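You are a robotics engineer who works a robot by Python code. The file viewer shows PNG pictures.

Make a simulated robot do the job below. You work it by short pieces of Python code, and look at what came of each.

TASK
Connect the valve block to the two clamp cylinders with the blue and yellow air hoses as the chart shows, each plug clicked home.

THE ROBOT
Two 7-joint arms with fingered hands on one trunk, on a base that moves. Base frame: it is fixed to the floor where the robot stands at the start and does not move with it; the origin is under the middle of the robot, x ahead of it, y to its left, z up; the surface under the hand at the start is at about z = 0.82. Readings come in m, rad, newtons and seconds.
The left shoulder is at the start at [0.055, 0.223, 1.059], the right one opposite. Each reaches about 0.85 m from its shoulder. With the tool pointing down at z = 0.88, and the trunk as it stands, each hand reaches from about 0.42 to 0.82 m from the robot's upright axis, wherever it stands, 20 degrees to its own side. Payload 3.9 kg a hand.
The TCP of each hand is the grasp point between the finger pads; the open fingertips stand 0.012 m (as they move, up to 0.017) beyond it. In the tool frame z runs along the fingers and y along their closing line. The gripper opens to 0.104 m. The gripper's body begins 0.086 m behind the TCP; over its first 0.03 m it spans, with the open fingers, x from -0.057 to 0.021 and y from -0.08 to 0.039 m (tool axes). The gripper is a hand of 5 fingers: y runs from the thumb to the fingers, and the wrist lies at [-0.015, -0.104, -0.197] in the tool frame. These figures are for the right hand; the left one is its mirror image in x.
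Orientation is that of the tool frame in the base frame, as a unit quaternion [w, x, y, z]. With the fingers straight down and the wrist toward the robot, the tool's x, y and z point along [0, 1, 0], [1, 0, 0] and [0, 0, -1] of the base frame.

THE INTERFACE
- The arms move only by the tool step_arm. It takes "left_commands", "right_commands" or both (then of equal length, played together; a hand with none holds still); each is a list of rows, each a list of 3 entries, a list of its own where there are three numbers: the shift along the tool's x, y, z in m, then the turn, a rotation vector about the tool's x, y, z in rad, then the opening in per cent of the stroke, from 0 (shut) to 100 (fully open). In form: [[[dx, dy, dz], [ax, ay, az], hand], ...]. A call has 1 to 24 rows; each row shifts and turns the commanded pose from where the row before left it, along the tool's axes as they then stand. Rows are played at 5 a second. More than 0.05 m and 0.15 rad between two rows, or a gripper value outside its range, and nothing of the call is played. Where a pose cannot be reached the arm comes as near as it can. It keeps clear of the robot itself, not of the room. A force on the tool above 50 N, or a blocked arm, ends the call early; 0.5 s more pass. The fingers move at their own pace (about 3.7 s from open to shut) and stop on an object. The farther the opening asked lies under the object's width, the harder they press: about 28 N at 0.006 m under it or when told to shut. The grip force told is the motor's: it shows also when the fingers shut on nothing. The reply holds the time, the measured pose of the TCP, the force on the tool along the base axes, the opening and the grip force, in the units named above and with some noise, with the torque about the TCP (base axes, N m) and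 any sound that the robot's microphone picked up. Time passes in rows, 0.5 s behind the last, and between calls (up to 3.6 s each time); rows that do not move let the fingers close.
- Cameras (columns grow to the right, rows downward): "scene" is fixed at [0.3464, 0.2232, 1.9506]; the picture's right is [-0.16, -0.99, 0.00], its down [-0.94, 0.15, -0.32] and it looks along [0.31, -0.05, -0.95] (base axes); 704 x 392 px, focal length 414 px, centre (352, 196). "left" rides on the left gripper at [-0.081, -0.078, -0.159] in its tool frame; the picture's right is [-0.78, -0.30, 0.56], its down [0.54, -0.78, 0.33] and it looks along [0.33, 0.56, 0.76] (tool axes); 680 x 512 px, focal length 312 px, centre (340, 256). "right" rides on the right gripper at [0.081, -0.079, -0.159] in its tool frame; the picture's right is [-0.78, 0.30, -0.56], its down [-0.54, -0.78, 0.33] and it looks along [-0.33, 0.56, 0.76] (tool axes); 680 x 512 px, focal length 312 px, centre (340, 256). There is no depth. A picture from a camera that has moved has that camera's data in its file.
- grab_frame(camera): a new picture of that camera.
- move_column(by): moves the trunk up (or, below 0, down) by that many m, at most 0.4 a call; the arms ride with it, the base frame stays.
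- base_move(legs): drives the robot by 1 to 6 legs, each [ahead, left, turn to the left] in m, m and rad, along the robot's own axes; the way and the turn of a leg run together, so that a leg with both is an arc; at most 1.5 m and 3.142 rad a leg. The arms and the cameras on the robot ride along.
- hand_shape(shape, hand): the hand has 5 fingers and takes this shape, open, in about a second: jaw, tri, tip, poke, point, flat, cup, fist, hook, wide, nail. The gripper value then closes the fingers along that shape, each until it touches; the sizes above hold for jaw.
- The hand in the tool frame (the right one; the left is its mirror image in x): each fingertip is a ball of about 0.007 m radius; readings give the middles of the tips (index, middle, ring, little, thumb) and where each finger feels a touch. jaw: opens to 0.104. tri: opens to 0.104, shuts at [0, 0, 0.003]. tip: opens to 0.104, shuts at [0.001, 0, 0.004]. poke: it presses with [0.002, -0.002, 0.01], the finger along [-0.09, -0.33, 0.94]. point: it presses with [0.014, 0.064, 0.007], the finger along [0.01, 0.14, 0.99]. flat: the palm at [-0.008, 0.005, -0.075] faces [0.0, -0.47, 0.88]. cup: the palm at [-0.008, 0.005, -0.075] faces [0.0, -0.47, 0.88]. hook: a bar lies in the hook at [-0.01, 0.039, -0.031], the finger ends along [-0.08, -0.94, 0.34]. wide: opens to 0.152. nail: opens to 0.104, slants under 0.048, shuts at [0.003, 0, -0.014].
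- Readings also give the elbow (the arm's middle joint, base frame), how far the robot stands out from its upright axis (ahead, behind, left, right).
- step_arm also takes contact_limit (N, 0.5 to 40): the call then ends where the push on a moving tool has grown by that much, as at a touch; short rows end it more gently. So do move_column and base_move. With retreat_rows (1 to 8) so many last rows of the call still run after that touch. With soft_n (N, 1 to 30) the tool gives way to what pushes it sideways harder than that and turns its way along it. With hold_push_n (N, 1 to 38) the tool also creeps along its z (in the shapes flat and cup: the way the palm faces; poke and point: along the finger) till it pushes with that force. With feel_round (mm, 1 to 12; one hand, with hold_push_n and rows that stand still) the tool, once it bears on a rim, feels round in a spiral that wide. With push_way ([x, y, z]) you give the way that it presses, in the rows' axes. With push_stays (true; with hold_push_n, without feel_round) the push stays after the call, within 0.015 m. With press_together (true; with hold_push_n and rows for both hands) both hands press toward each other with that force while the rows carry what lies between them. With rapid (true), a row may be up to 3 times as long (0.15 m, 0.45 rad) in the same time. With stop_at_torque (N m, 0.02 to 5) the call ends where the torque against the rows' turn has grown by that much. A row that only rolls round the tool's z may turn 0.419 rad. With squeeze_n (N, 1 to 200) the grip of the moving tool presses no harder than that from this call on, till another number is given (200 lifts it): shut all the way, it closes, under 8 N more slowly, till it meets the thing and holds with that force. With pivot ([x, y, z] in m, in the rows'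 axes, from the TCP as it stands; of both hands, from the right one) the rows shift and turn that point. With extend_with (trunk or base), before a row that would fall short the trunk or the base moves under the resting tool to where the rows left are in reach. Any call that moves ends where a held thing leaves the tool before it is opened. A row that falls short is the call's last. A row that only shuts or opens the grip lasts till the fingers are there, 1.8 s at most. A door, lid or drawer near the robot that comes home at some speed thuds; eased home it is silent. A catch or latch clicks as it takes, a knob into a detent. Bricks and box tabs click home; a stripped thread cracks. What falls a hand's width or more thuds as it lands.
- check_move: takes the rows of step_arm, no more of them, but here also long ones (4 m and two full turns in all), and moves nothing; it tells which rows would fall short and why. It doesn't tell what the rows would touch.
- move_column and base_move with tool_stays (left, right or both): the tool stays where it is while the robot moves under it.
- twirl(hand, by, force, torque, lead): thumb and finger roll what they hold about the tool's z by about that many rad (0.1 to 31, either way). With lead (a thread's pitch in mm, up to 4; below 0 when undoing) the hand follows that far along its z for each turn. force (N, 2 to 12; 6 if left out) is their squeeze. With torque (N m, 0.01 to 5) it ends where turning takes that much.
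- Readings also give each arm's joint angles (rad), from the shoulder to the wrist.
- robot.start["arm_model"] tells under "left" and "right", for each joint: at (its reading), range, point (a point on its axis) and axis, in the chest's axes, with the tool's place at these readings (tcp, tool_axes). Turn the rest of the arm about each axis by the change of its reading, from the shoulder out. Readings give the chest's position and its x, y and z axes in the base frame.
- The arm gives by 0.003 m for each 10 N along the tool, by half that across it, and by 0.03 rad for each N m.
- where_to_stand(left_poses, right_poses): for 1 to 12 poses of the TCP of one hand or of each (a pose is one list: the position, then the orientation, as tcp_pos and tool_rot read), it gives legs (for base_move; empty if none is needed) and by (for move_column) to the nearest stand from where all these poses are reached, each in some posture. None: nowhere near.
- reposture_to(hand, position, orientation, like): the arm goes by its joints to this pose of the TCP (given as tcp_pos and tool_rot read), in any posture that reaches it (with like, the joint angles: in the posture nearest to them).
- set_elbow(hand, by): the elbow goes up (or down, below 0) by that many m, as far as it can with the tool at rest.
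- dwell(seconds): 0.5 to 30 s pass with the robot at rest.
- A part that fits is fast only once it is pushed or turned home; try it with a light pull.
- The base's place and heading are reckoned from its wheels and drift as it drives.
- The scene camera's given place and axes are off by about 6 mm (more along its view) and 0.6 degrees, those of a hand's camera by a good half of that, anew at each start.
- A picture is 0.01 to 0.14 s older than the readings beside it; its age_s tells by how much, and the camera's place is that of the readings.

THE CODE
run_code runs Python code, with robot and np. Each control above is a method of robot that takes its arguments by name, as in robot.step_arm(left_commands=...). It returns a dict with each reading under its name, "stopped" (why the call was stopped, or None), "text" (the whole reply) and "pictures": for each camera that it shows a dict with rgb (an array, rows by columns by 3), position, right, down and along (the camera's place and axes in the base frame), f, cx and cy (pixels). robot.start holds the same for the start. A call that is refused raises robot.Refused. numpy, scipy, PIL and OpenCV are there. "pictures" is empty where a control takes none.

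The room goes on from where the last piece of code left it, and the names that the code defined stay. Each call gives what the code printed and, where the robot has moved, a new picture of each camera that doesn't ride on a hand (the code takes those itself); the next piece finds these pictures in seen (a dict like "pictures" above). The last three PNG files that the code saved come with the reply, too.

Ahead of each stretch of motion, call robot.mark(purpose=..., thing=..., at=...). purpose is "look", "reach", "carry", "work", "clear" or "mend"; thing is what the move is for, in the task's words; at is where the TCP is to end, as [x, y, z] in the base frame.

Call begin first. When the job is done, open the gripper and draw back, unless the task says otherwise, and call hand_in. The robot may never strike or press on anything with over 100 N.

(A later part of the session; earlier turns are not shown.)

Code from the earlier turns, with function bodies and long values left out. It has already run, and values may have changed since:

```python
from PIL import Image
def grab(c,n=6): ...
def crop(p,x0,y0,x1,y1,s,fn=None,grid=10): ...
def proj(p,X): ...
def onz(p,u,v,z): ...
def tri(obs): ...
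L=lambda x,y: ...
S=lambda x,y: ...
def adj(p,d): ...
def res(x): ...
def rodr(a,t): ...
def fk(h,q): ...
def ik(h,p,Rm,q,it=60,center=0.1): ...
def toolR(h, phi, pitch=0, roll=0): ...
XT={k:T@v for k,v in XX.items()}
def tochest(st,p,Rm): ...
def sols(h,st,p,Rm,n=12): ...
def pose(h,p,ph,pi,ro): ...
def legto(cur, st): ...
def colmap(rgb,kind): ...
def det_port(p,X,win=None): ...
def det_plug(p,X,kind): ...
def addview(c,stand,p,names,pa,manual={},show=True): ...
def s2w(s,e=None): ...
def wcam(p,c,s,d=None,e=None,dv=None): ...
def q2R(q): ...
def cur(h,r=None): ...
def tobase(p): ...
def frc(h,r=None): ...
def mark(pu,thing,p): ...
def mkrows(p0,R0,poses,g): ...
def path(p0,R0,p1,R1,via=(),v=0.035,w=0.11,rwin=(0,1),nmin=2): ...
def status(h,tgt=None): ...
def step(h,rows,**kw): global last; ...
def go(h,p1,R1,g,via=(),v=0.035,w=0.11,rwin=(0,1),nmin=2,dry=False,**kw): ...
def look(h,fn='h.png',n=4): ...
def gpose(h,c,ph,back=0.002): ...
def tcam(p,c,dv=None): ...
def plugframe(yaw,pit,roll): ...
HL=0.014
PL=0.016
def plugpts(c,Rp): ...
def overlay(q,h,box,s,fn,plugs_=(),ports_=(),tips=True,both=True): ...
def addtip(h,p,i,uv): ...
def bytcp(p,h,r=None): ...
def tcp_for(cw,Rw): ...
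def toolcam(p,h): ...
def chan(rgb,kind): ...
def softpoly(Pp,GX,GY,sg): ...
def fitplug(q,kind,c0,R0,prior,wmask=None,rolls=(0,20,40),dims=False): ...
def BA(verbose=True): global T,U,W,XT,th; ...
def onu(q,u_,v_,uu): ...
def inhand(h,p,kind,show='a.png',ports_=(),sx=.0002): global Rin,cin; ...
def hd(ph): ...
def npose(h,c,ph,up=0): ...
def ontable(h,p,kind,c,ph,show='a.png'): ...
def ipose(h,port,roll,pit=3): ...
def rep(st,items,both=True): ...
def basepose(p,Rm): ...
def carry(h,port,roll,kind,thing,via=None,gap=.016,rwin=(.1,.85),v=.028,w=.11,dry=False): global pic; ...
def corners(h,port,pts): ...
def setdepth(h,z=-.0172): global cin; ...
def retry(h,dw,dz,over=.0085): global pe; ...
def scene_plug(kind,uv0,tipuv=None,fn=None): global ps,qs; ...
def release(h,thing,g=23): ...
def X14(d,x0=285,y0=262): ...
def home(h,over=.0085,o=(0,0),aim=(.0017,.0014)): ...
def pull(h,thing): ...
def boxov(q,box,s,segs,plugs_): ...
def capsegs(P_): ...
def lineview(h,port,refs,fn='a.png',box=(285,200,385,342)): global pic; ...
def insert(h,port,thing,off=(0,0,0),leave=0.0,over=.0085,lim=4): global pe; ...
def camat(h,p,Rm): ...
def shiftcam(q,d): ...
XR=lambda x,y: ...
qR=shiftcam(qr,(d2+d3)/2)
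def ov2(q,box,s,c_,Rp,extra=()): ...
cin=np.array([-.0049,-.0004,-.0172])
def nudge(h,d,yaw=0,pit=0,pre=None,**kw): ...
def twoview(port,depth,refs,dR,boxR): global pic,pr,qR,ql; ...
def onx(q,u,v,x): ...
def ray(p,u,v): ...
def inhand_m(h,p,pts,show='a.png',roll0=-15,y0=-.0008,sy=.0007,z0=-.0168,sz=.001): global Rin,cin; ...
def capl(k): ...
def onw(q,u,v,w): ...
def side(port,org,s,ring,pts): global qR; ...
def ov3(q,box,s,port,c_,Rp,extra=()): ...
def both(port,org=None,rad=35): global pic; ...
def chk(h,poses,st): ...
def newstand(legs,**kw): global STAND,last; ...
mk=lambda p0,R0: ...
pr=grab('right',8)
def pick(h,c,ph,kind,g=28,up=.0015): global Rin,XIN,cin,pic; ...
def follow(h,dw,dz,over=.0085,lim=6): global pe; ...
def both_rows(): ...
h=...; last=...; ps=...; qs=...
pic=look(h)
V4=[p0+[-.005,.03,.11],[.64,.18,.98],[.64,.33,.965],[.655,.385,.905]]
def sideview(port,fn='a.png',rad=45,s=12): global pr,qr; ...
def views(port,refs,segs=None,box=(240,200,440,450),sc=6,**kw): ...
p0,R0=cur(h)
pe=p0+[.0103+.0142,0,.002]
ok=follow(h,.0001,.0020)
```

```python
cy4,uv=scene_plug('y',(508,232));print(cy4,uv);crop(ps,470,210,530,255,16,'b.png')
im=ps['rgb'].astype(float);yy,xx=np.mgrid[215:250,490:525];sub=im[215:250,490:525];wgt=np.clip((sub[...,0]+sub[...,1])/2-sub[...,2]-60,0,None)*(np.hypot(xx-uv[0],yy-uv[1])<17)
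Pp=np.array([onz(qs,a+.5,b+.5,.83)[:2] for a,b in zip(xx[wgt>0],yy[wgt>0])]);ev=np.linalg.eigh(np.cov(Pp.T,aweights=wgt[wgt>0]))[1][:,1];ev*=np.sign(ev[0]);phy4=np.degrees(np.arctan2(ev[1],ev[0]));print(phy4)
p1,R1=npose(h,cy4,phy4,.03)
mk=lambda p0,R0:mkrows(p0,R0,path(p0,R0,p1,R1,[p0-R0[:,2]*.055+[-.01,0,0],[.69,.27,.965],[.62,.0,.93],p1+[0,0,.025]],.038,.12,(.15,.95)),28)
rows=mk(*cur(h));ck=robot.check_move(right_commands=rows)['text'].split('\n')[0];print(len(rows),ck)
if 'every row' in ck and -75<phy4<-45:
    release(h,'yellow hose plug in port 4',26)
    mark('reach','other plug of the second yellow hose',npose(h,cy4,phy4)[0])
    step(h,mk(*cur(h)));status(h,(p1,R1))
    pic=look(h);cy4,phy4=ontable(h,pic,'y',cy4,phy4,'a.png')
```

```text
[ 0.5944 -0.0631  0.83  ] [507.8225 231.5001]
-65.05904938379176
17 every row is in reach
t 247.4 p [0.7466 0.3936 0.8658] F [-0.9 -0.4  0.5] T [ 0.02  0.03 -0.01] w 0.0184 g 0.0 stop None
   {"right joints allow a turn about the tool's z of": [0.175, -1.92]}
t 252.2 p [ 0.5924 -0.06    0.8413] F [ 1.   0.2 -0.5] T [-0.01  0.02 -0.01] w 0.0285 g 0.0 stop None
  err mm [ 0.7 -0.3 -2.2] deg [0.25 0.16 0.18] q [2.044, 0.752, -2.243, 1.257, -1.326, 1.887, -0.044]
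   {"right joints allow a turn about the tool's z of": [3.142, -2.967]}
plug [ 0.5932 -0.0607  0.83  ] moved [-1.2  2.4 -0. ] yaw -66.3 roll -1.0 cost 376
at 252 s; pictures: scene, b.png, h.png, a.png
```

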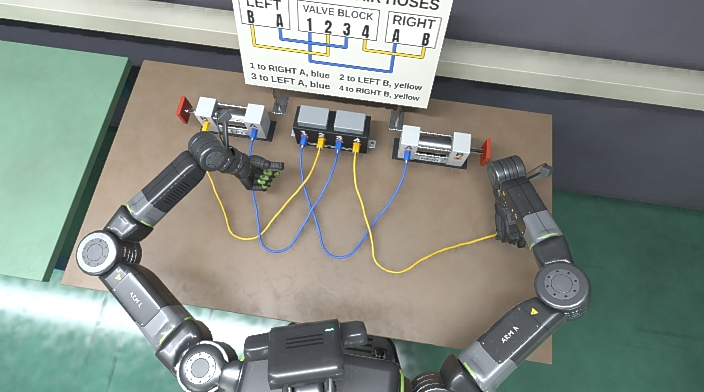

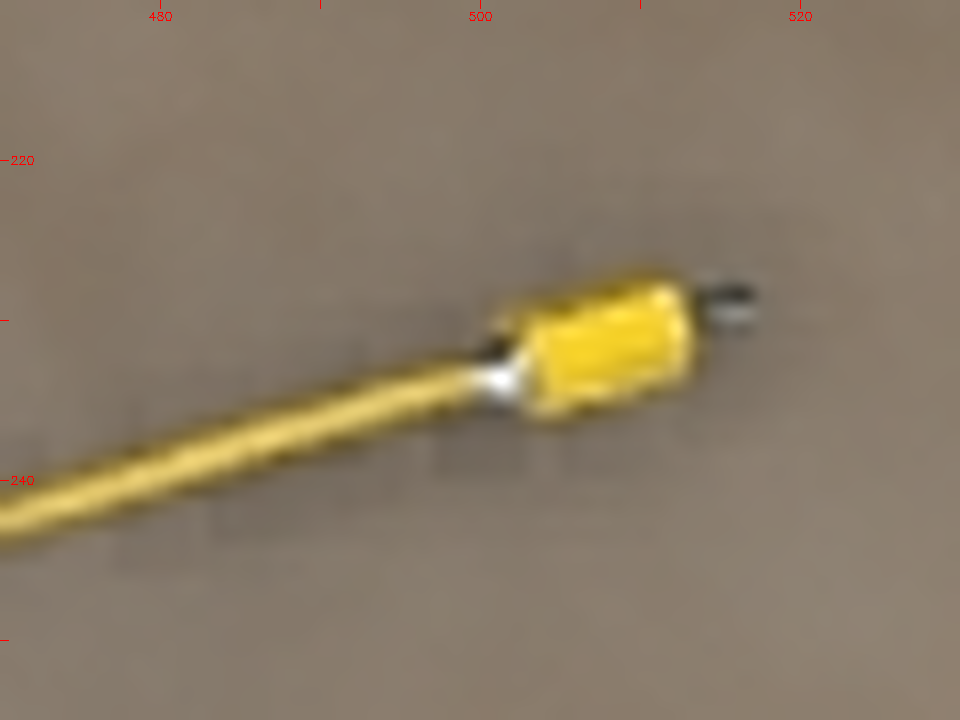

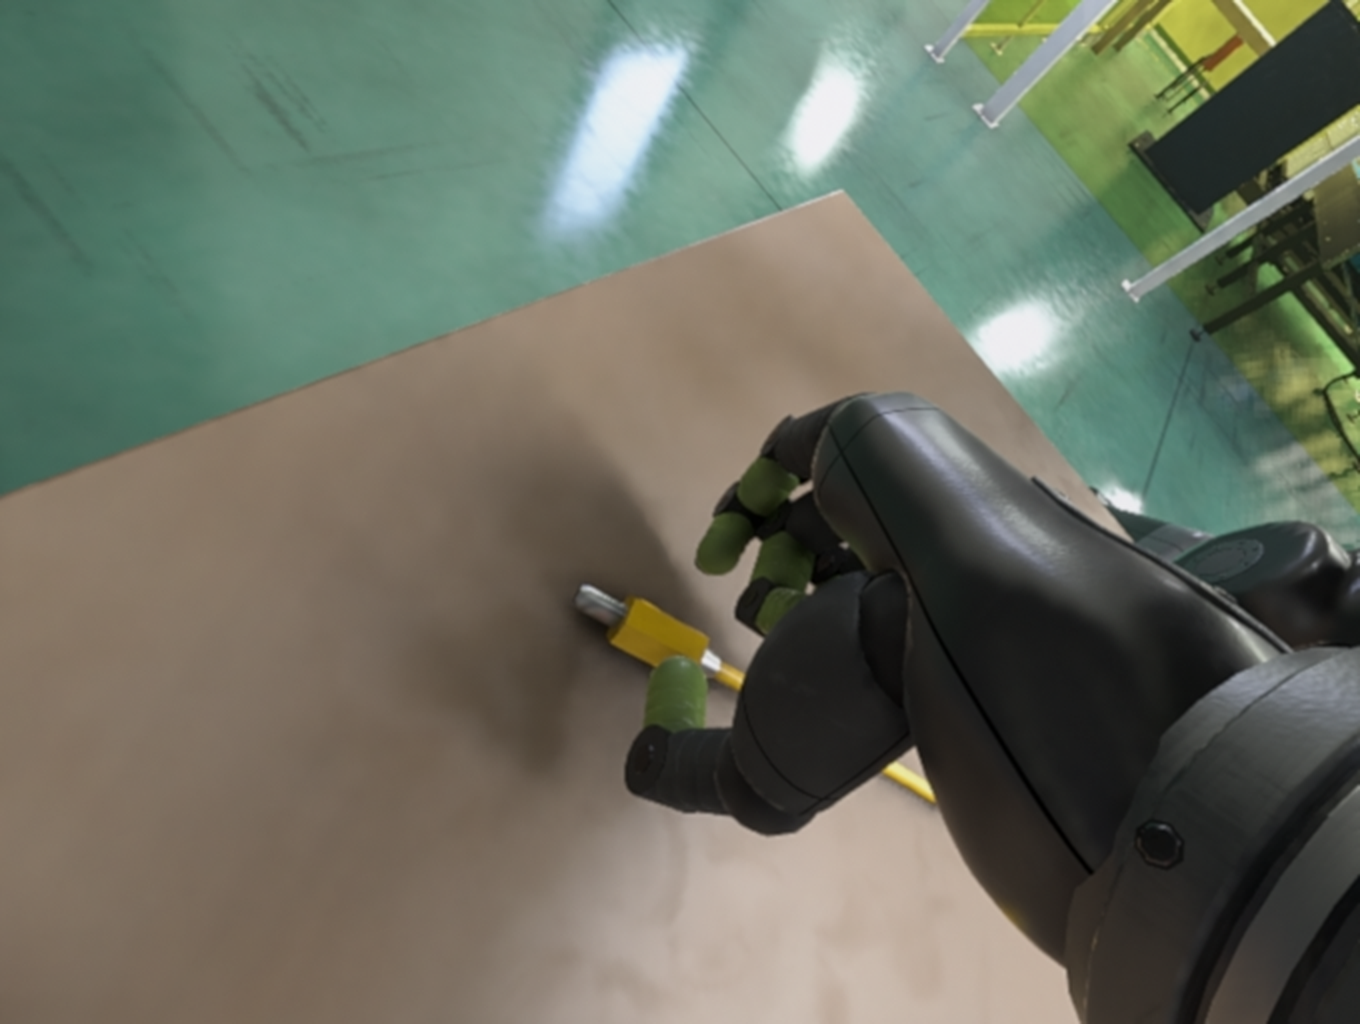

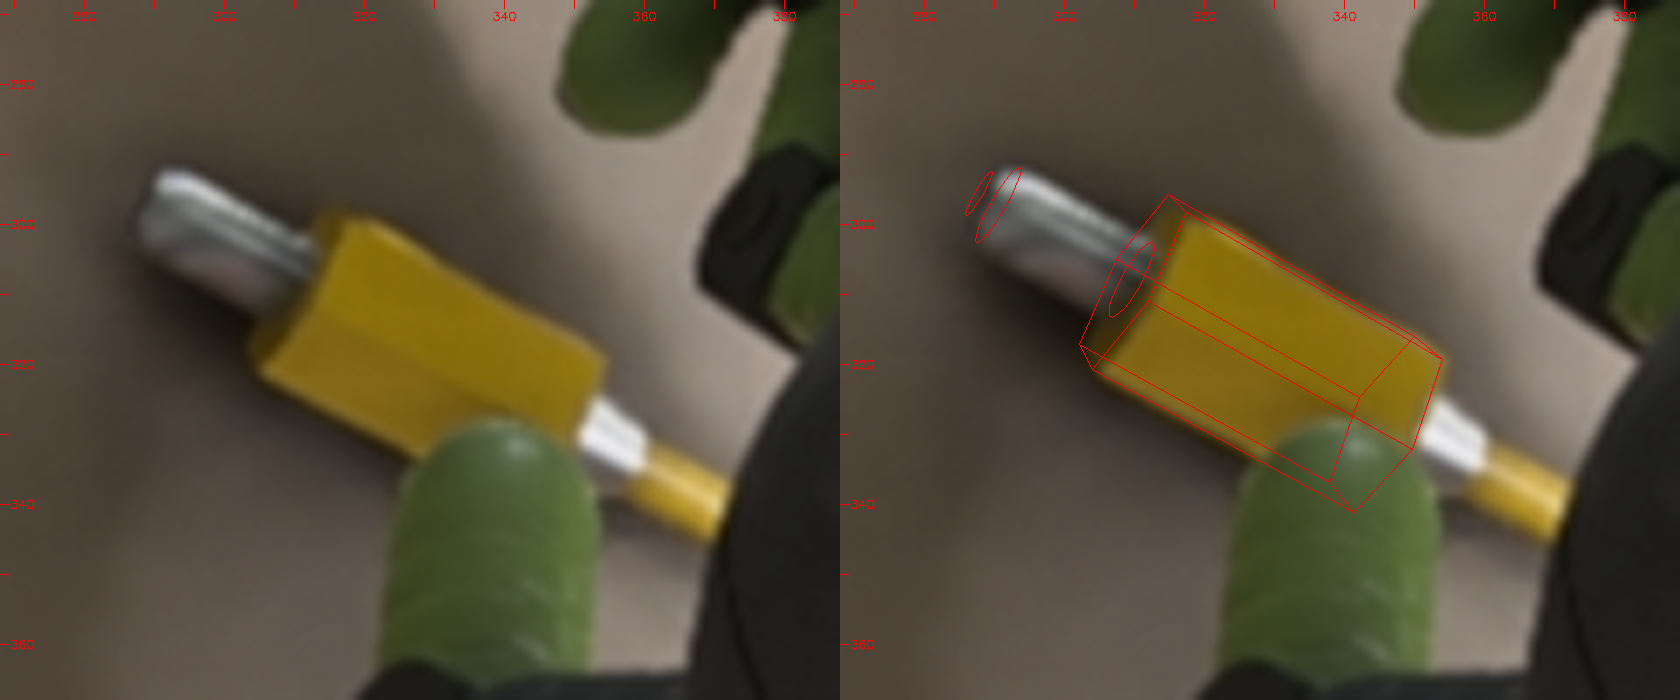

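```python
pick(h,cy4,-65.7,'y',up=.0015)
if last['right_width']>.012:
    p0,R0=cur(h);XIN=.0065;cin[0]=.0065
    ok=carry(h,'RB',22,'y','second yellow hose plug to RIGHT B',via=[p0+[.01,.03,.07],[.645,.095,.885]],rwin=(.12,.85),v=.028,gap=.013)
    if ok: views('RB',[('RA',10)],capl('RB')+capl('RA'),box=(130,130,410,450),sc=4,rad=30,s=15)
```

```text
t 253.3 p [ 0.5916 -0.0568  0.8134] F [-0.2 -0.3  0. ] T [ 0.02 -0.03 -0.04] w 0.0285 g 0.0 stop None
  err mm [ 1.2  0.5 -1.6] deg [ 0.33 -0.29 -0.13] q [1.993, 0.75, -2.239, 1.257, -1.328, 1.84, -0.009]
   {"right joints allow a turn about the tool's z of": [2.967, -2.967]}
t 254.5 p [ 0.5896 -0.0578  0.8122] F [-0.6 -0.1  3.5] T [0.   0.   0.01] w 0.0294 g 0.0 stop None
   {'left_mean force': [0.15, 0.12, -0.11], 'right_mean force': [0.63, 0.31, 3.15], 'right_touch': [[0.0041, 0.0179, -0.0056], [-0.0077, 0.0036, -0.0229], None, None, [-0.0029, -0.0252, -0.0077]], "right joints allow a turn about the tool's z of": [2.967, -2.967]}
t 256.2 p [ 0.5899 -0.0575  0.8118] F [0.4 0.1 4.3] T [ 0.01  0.04 -0.03] w 0.0129 g 4.9 stop None
  err mm [-0.5 -0.3 -1.7] deg [ 0.44 -0.34 -0.13] q [1.988, 0.752, -2.239, 1.257, -1.33, 1.836, -0.009]
   {'right_touch': [[0.0032, 0.0091, -0.0129], None, None, None, [0.0012, -0.0106, -0.013]], "right joints allow a turn about the tool's z of": [2.967, -2.967]}
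[[ 0.0033  0.013  -0.0132]
 [ 0.0031 -0.0145 -0.0154]]
expected [ 0.006  -0.0015 -0.0177]
cin [ 0.0064 -0.0005 -0.017 ] yaw,pitch,roll in hand [  0.9  -2.5 -12.6] cost 100
  centre [ 0.5925 -0.0615  0.8294] tip [ 0.6051 -0.0887  0.8311] yaw,pitch [-64.9   3.3]
17 every row is in reach
t 260.8 p [0.7211 0.1063 0.8623] F [ 0.3  1.  -1.1] T [-0.01 -0.04  0.  ] w 0.0096 g 14.5 stop None
  err mm [ 0.5  0.  -1.6] deg [-0.17  0.21 -0.15] q [2.002, 0.579, -1.997, 1.236, -1.506, 1.508, -0.929]
   {'right_touch': [[0.0026, 0.0075, -0.0151], None, None, None, [0.003, -0.0083, -0.0139]], "right joints allow a turn about the tool's z of": [0.873, -1.745]}
cin [ 0.0062 -0.0005 -0.0172] yaw,pitch,roll in hand [  1.1   1.  -16.1] cost 173
  centre [0.7264 0.1002 0.8787] tip [0.7563 0.0998 0.881 ] yaw,pitch [-0.8  4.4]
port [0.7691 0.0996 0.8804]
[[ 0.0025  0.0111 -0.0142]
 [ 0.0029 -0.0137 -0.015 ]]
origin 523 392 15 [582.9 437.8]
at 261 s; pictures: scene, c.png, b.png, a.png
```

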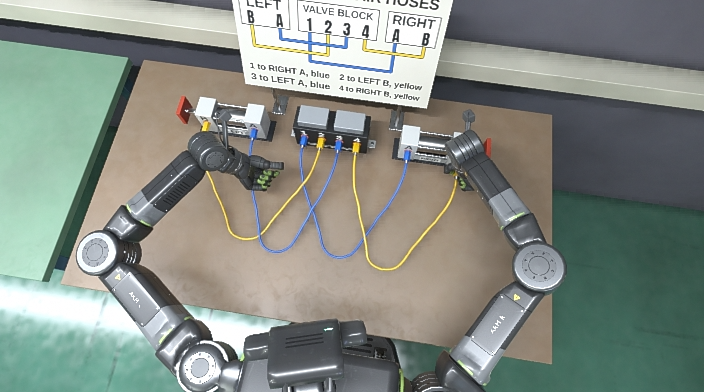

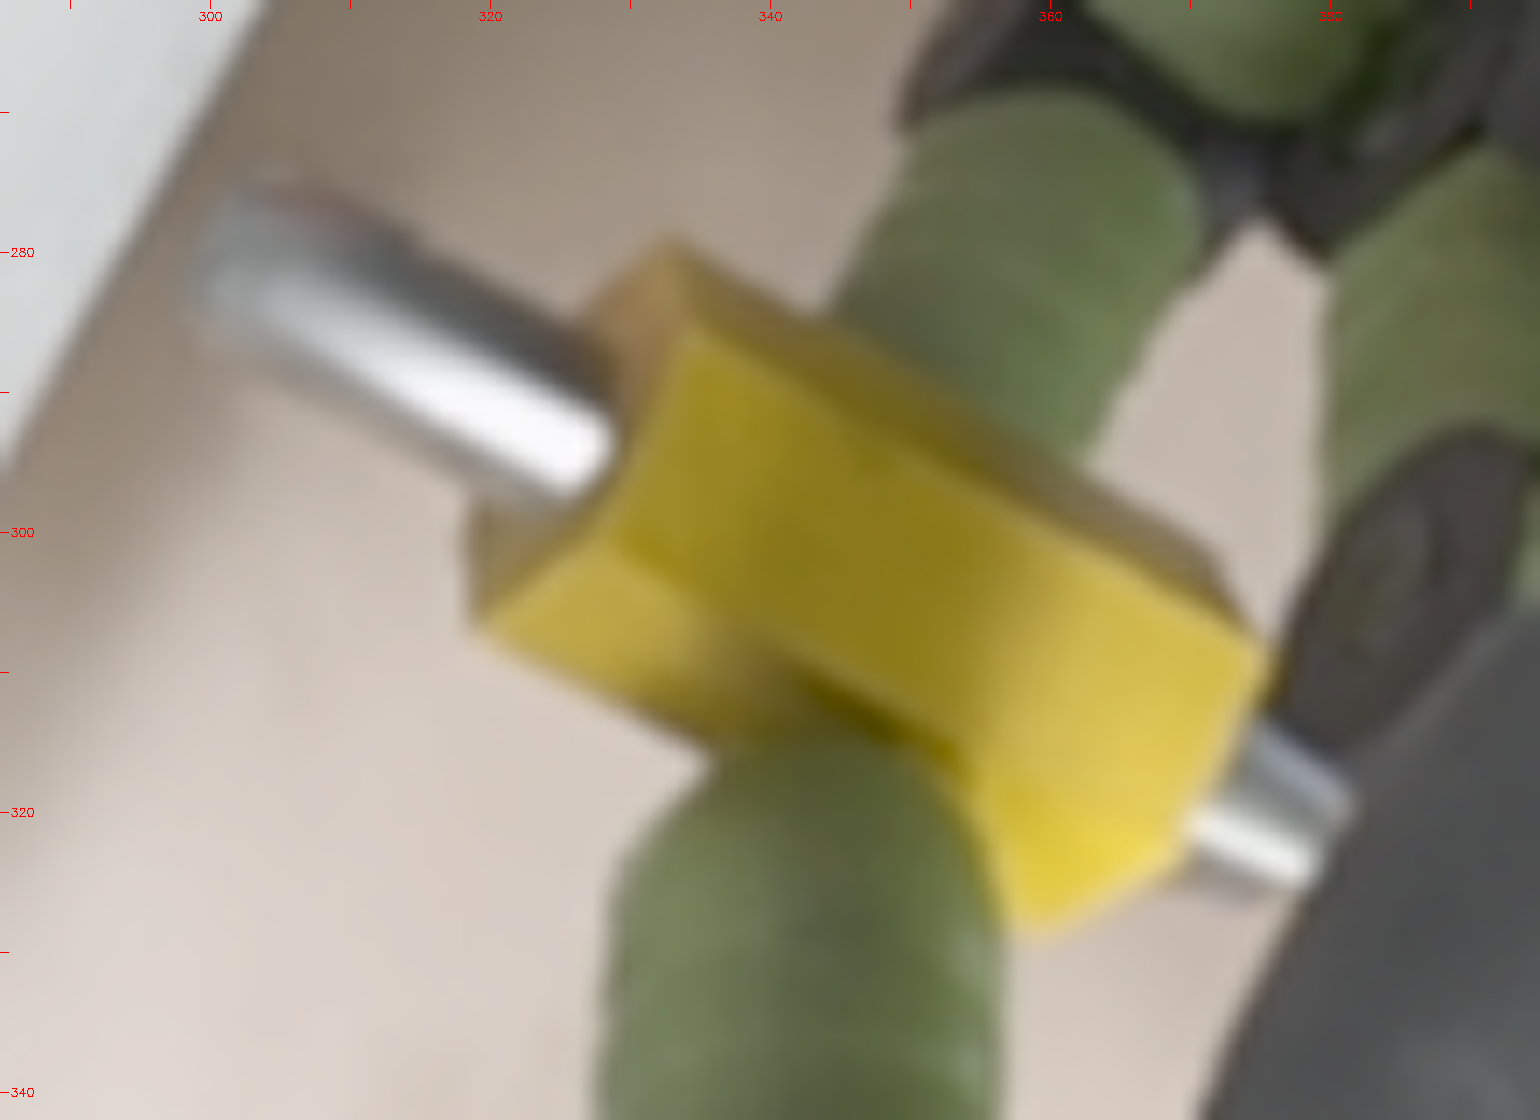

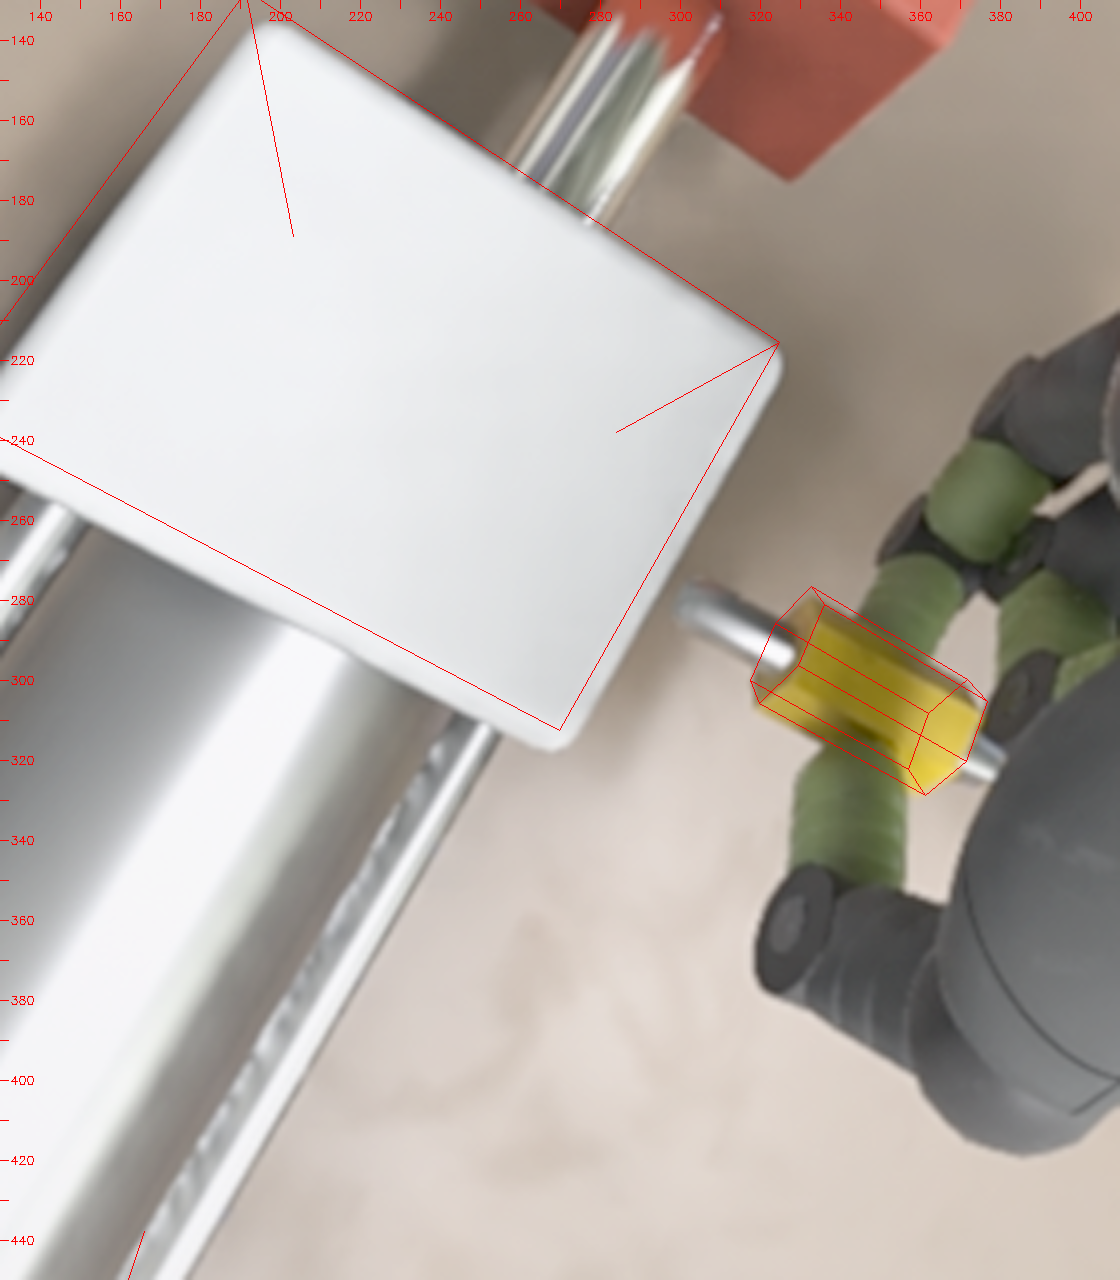

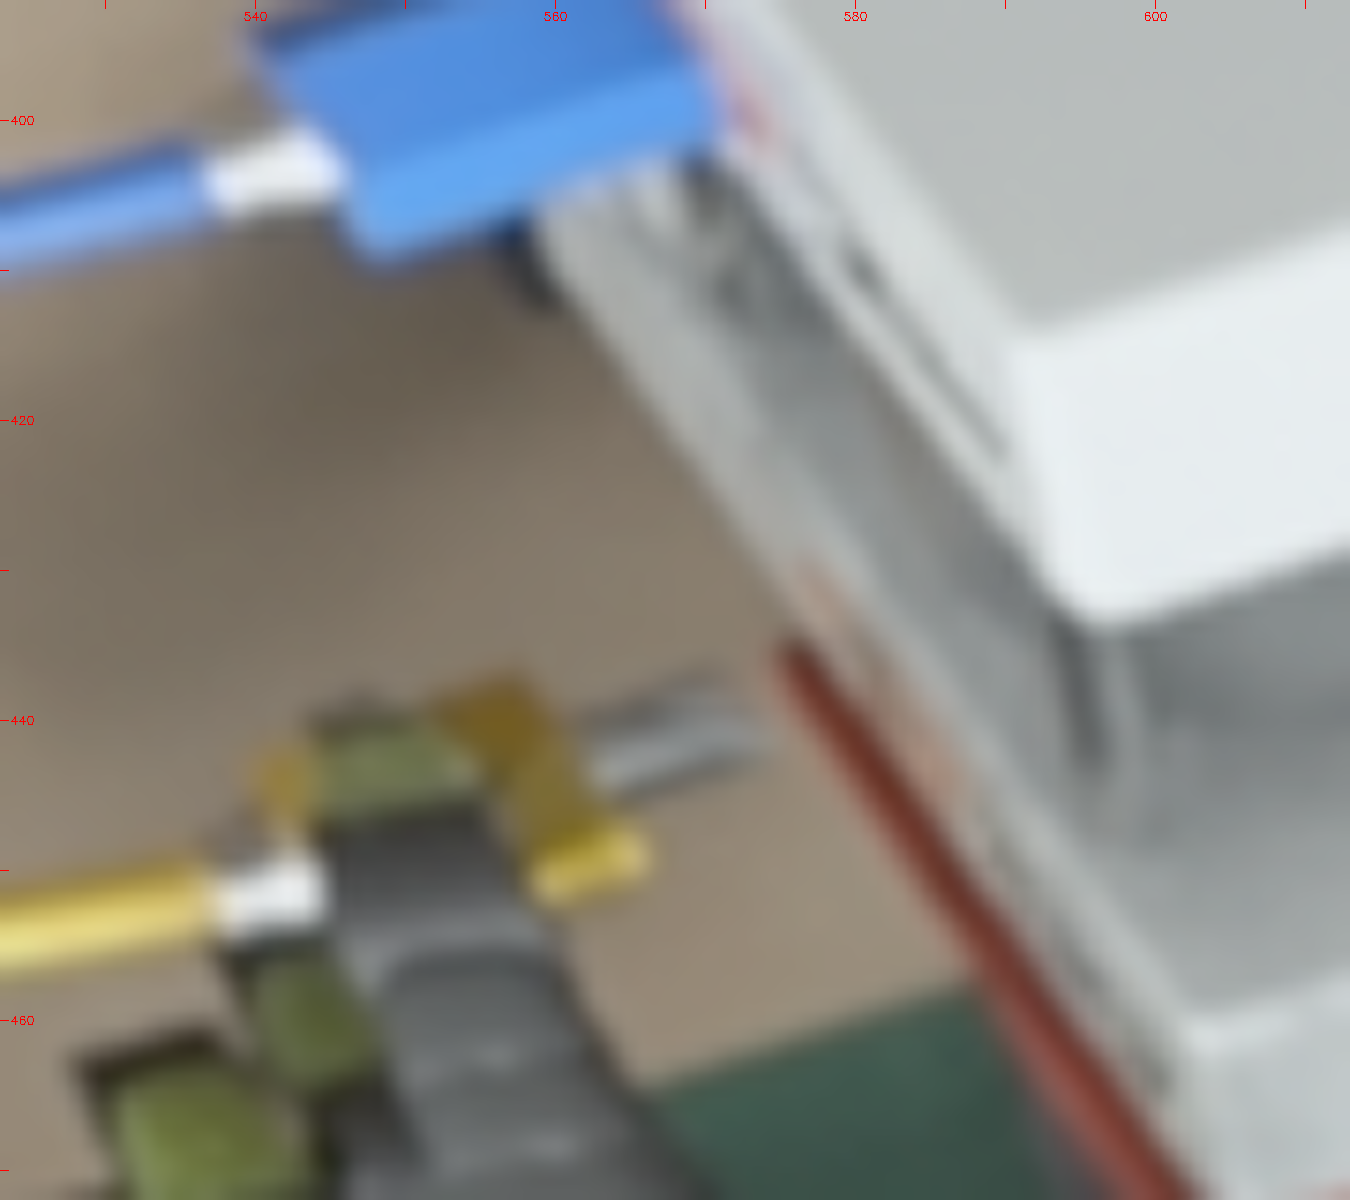

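```python
XIN=.006
inhand_m(h,pic,X14(dict(A=(672,225),B=(695,330),C=(598,535),D=(472,635),E=(460,530),a=(1218,550),b=(1275,655),c=(1178,862),d=(1035,952),tip=(200,228))),show=None,roll0=-18,z0=-.0165)
side('RB',(523,392),15,(876,683),dict(tip=(HL+PL,(745,705)),front=(HL,(587,767)),rear=(-HL-.008,(205,900))))
Image.fromarray(ov3(qR,(520,375,620,475),13,'RB',XT['RB']-[.0415,0,0],plugframe(0,0,5),[(XT['RA']-[.0145,0,0],plugframe(0,0,-10))])).save('a.png')
q=tcam(bytcp(pic,h),h)
Image.fromarray(boxov(q,(0,100,420,512),3,capl('RB')+capl('RA'),[(XT['RA']-[.0145,0,0],plugframe(0,0,-10))])).save('b.png')
print('cam',q['position']-XT['RB'])
from scipy.ndimage import map_coordinates
g_=pic['rgb'].astype(float).mean(2)
def prof(P0,dv,al,offs):
    t=np.linspace(-.006,.006,121);r=[]
    for o in offs:
        uv=proj(q,P0+np.outer(t,dv)+np.array(al)*o)-.5;v=map_coordinates(g_,[uv[:,1],uv[:,0]],order=3);r.append(round(1000*t[np.argmax(np.abs(np.gradient(v)))],1))
    return r
P=XT['RB']+[0,0,.038]
print('left',prof(P+[0,.024,0],[0,1,0],[1,0,0],[.006,.02,.045]),'right',prof(P+[0,-.024,0],[0,1,0],[1,0,0],[.006,.012,.045]),'front',prof(P,[1,0,0],[0,1,0],[-.015,0,.015]),'back',prof(P+[.06,0,0],[1,0,0],[0,1,0],[-.015,0,.015]))
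```

```text
cin [ 0.0058 -0.0009 -0.0176] ypr [  0.6  -3.6 -18. ] sd [0.3 0.3 0.6 0.5 0.8 0.9] cost 11.1
  centre [0.726  0.1005 0.8792] tip [0.756  0.1007 0.8792] yaw,pitch [ 0.5 -0.1]
shift [-1.4525 -0.3015]
tip side [-11.2   1.1  -1.3] hand [-13.1   1.1  -1.3] model [-13.1   1.1  -1.3]
front side [-26.7   1.   -0.6] hand [-28.9   1.   -0.6] model [-29.1   1.   -1.2]
rear side [-64.1   0.8  -0.2] hand [-64.6   0.8  -0.2] model [-65.1   0.7  -1.2]
cam [0.0238 0.019  0.1634]
left [np.float64(1.3), np.float64(1.4), np.float64(1.6)] right [np.float64(1.6), np.float64(1.7), np.float64(1.6)] front [np.float64(-1.9), np.float64(-1.8), np.float64(-1.8)] back [np.float64(-2.1), np.float64(-2.0), np.float64(-2.1)]
at 261 s; pictures: a.png, b.png
```

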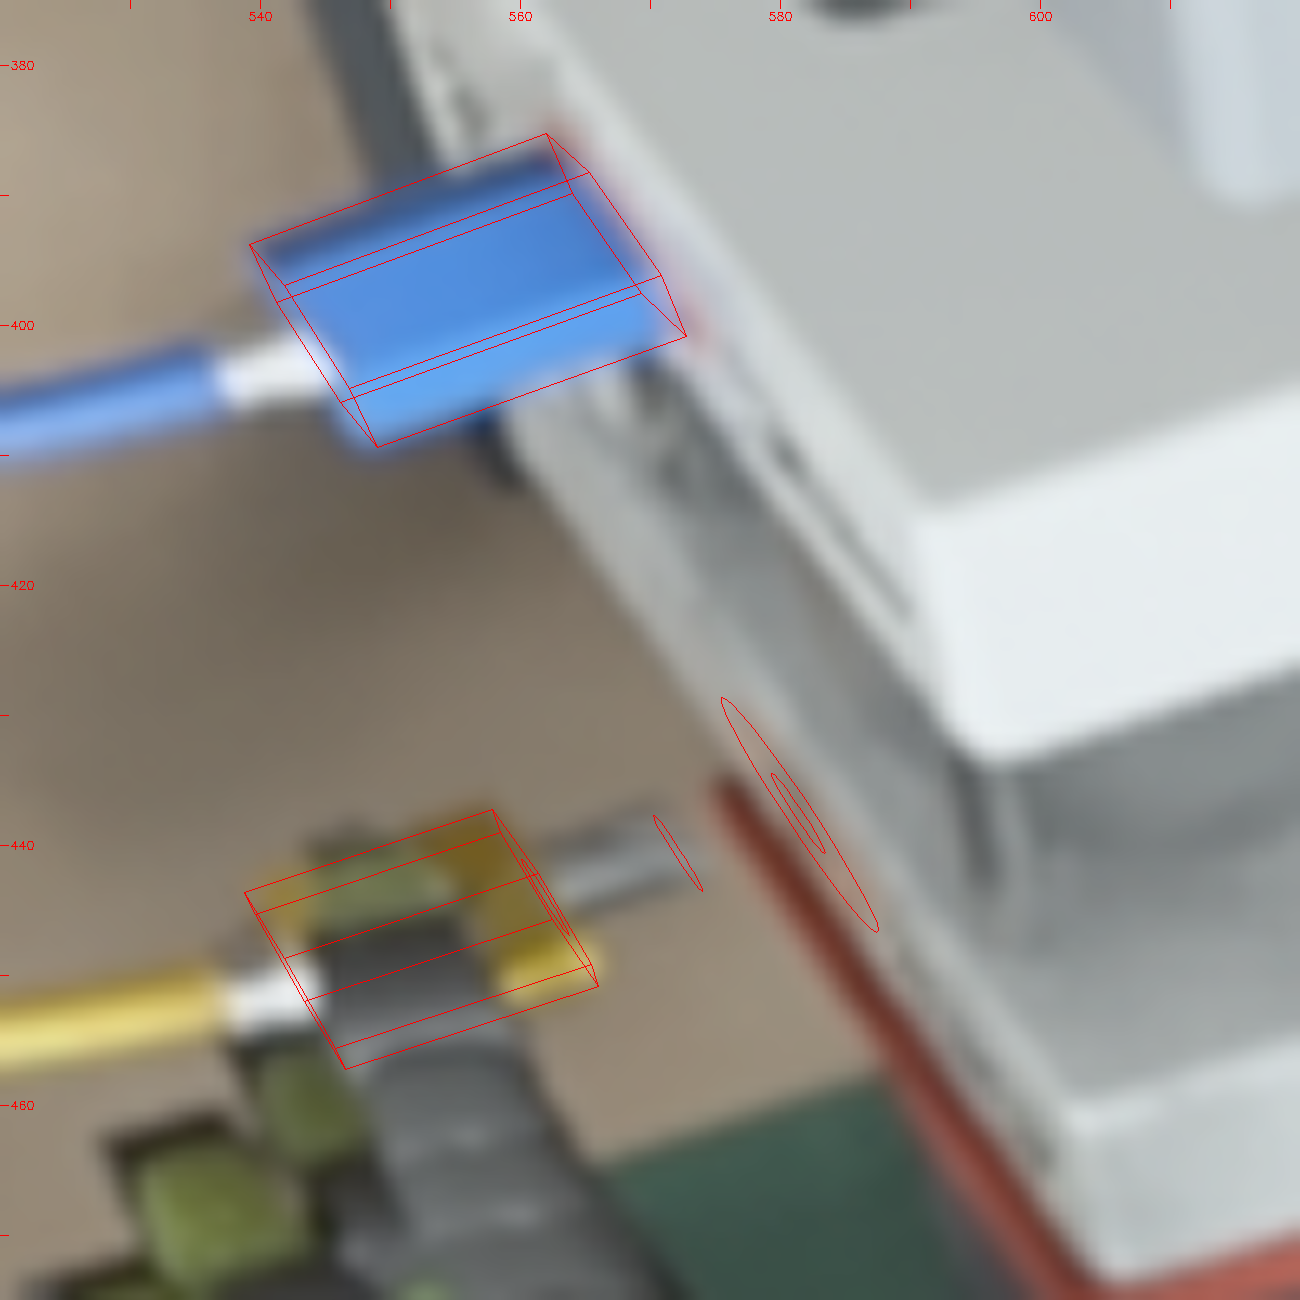

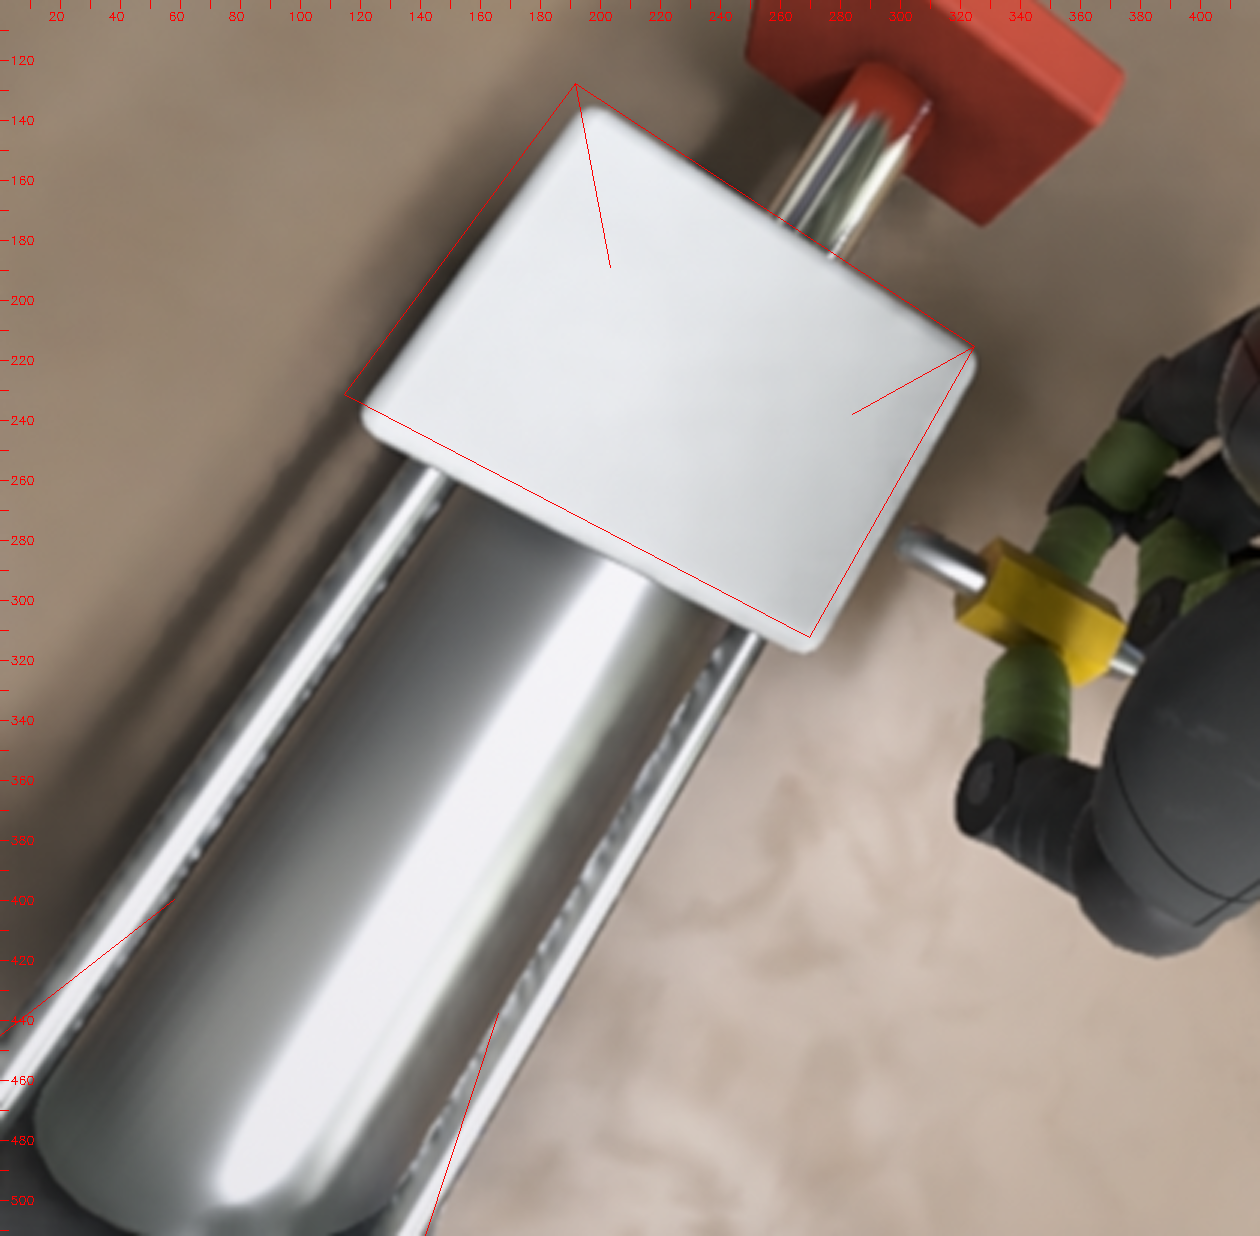

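```python
p0,R0=cur(h);pe=p0+[.0112+.0142,0,.001];mark('work','second yellow hose plug into RIGHT B',pe)
ok=follow(h,.0001,.0010)
if ok: print('holds',pull(h,'yellow hose plug in RIGHT B'))
sideview('RB','a.png',rad=30,s=12)
```

```text
t 263.3 p [0.7371 0.1056 0.8635] F [-2.7 -0.4 -0.4] T [ 0.03 -0.02 -0.06] w 0.0088 g 14.0 stop None
  err mm [-1.2 -0.8  0.2] deg [0. 0. 0.] q [1.979, 0.534, -1.988, 1.131, -1.499, 1.51, -0.983]
   {'right_touch': [[0.0042, 0.0078, -0.0137], None, None, None, [0.0018, -0.0083, -0.0138]], "right joints allow a turn about the tool's z of": [0.698, -1.745]}
depth 0.0047747005914770095
t 265.5 p [0.7514 0.1071 0.8644] F [-12.4  -0.9  -1.4] T [ 0.02 -0.15 -0.17] w 0.0073 g 23.9 stop None
  err mm [4.9 0.7 1.1] deg [ 0.09  0.15 -0.08] q [1.957, 0.48, -1.979, 1.021, -1.491, 1.518, -1.035]
   {'right_touch': [[0.0026, 0.0078, -0.0141], None, None, None, [0.0012, -0.0074, -0.015]], "right joints allow a turn about the tool's z of": [0.524, -1.745], 'heard': 'snap'}
t 266.6 p [0.75   0.1078 0.8641] F [ 5.9 -0.4 -1.7] T [0.03 0.04 0.03] w 0.0074 g 24.3 stop None
  err mm [3.5 1.4 0.8] deg [-0.08 -0.28  0.17] q [1.969, 0.506, -1.979, 1.072, -1.499, 1.513, -1.014]
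   {'right_touch': [[0.0025, 0.007, -0.0147], None, None, None, [0.0023, -0.0095, -0.0139]], "right joints allow a turn about the tool's z of": [0.524, -1.745]}
holds True
origin 522 393 12 [582.1 438.4]
at 267 s; pictures: scene, a.png
```

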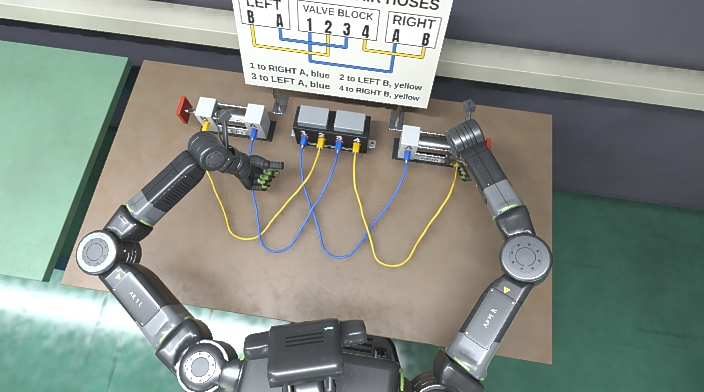

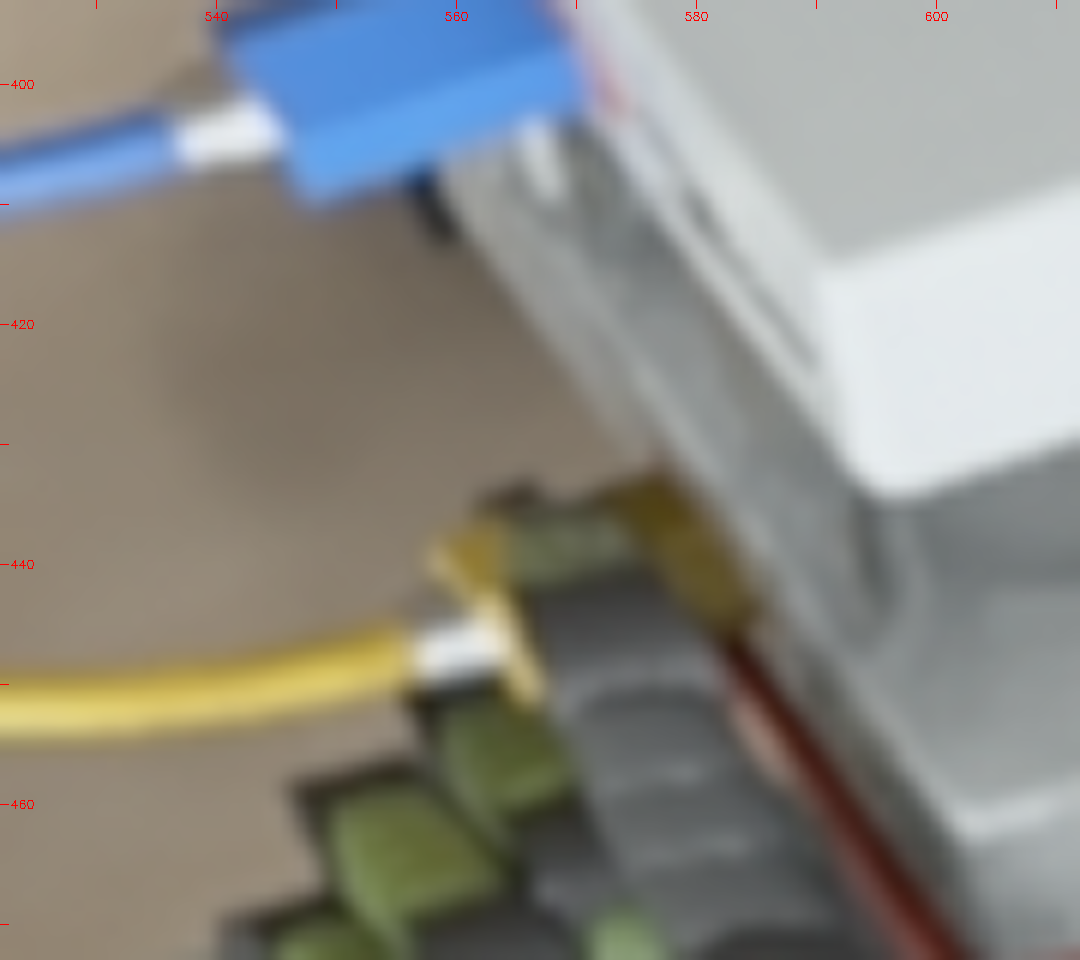

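```python
pL1=np.array([.50,.70,1.02]);RL1=toolR('left',0,8,55);pR1=np.array([.53,.02,1.0]);RR1=toolR('right',0,8,45)
def both_rows():
    p0,R0=cur('left');pr0,Rr0=cur('right')
    b=path(pr0,Rr0,pR1,RR1,[pr0-Rr0[:,2]*.06+[-.01,0,0],[.68,.06,.98]],.028,.11,(.25,1),13)
    a=path(p0,R0,pL1,RL1,[p0+[-.03,.03,.06]],.035,.11,(0,1),len(b))
    return mkrows(p0,R0,a,100),mkrows(pr0,Rr0,b,[30,30]+[100]*(len(b)-2))
a,b=both_rows();ck=robot.check_move(left_commands=a,right_commands=b)['text'].split('\n')[0];print(len(a),len(b),ck)
if 'every row' in ck:
    release('right','yellow hose plug in RIGHT B',30)
    a,b=both_rows();mark('clear','connected hoses',pR1)
    last=robot.step_arm(left_commands=a,right_commands=b);status('left');status('right')
    pl=look('left','b.png');pr=look('right','c.png');ps=grab('scene',6);crop(ps,160,0,520,290,4,'a.png',grid=0)
```

```text
13 13 every row is in reach
t 267.4 p [0.7488 0.1052 0.864 ] F [-0.3 -0.2 -0.2] T [ 0.05 -0.   -0.02] w 0.0154 g 0.0 stop None
   {"right joints allow a turn about the tool's z of": [0.524, -1.745]}
t 270.9 p [0.5001 0.6997 1.0217] F [0.9 1.3 0.4] T [ 0.   -0.01 -0.02] w 0.0905 g 0.0 stop None
   {"left joints allow a turn about the tool's z of": [2.618, -1.047], "right joints allow a turn about the tool's z of": [4.189, -1.745]}
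t 270.9 p [0.5287 0.0219 1.0003] F [0.1 0.4 0. ] T [ 0.01  0.03 -0.01] w 0.0968 g 0.1 stop None
   {"left joints allow a turn about the tool's z of": [2.618, -1.047], "right joints allow a turn about the tool's z of": [4.189, -1.745]}
at 282 s; pictures: scene, b.png, c.png, a.png
```

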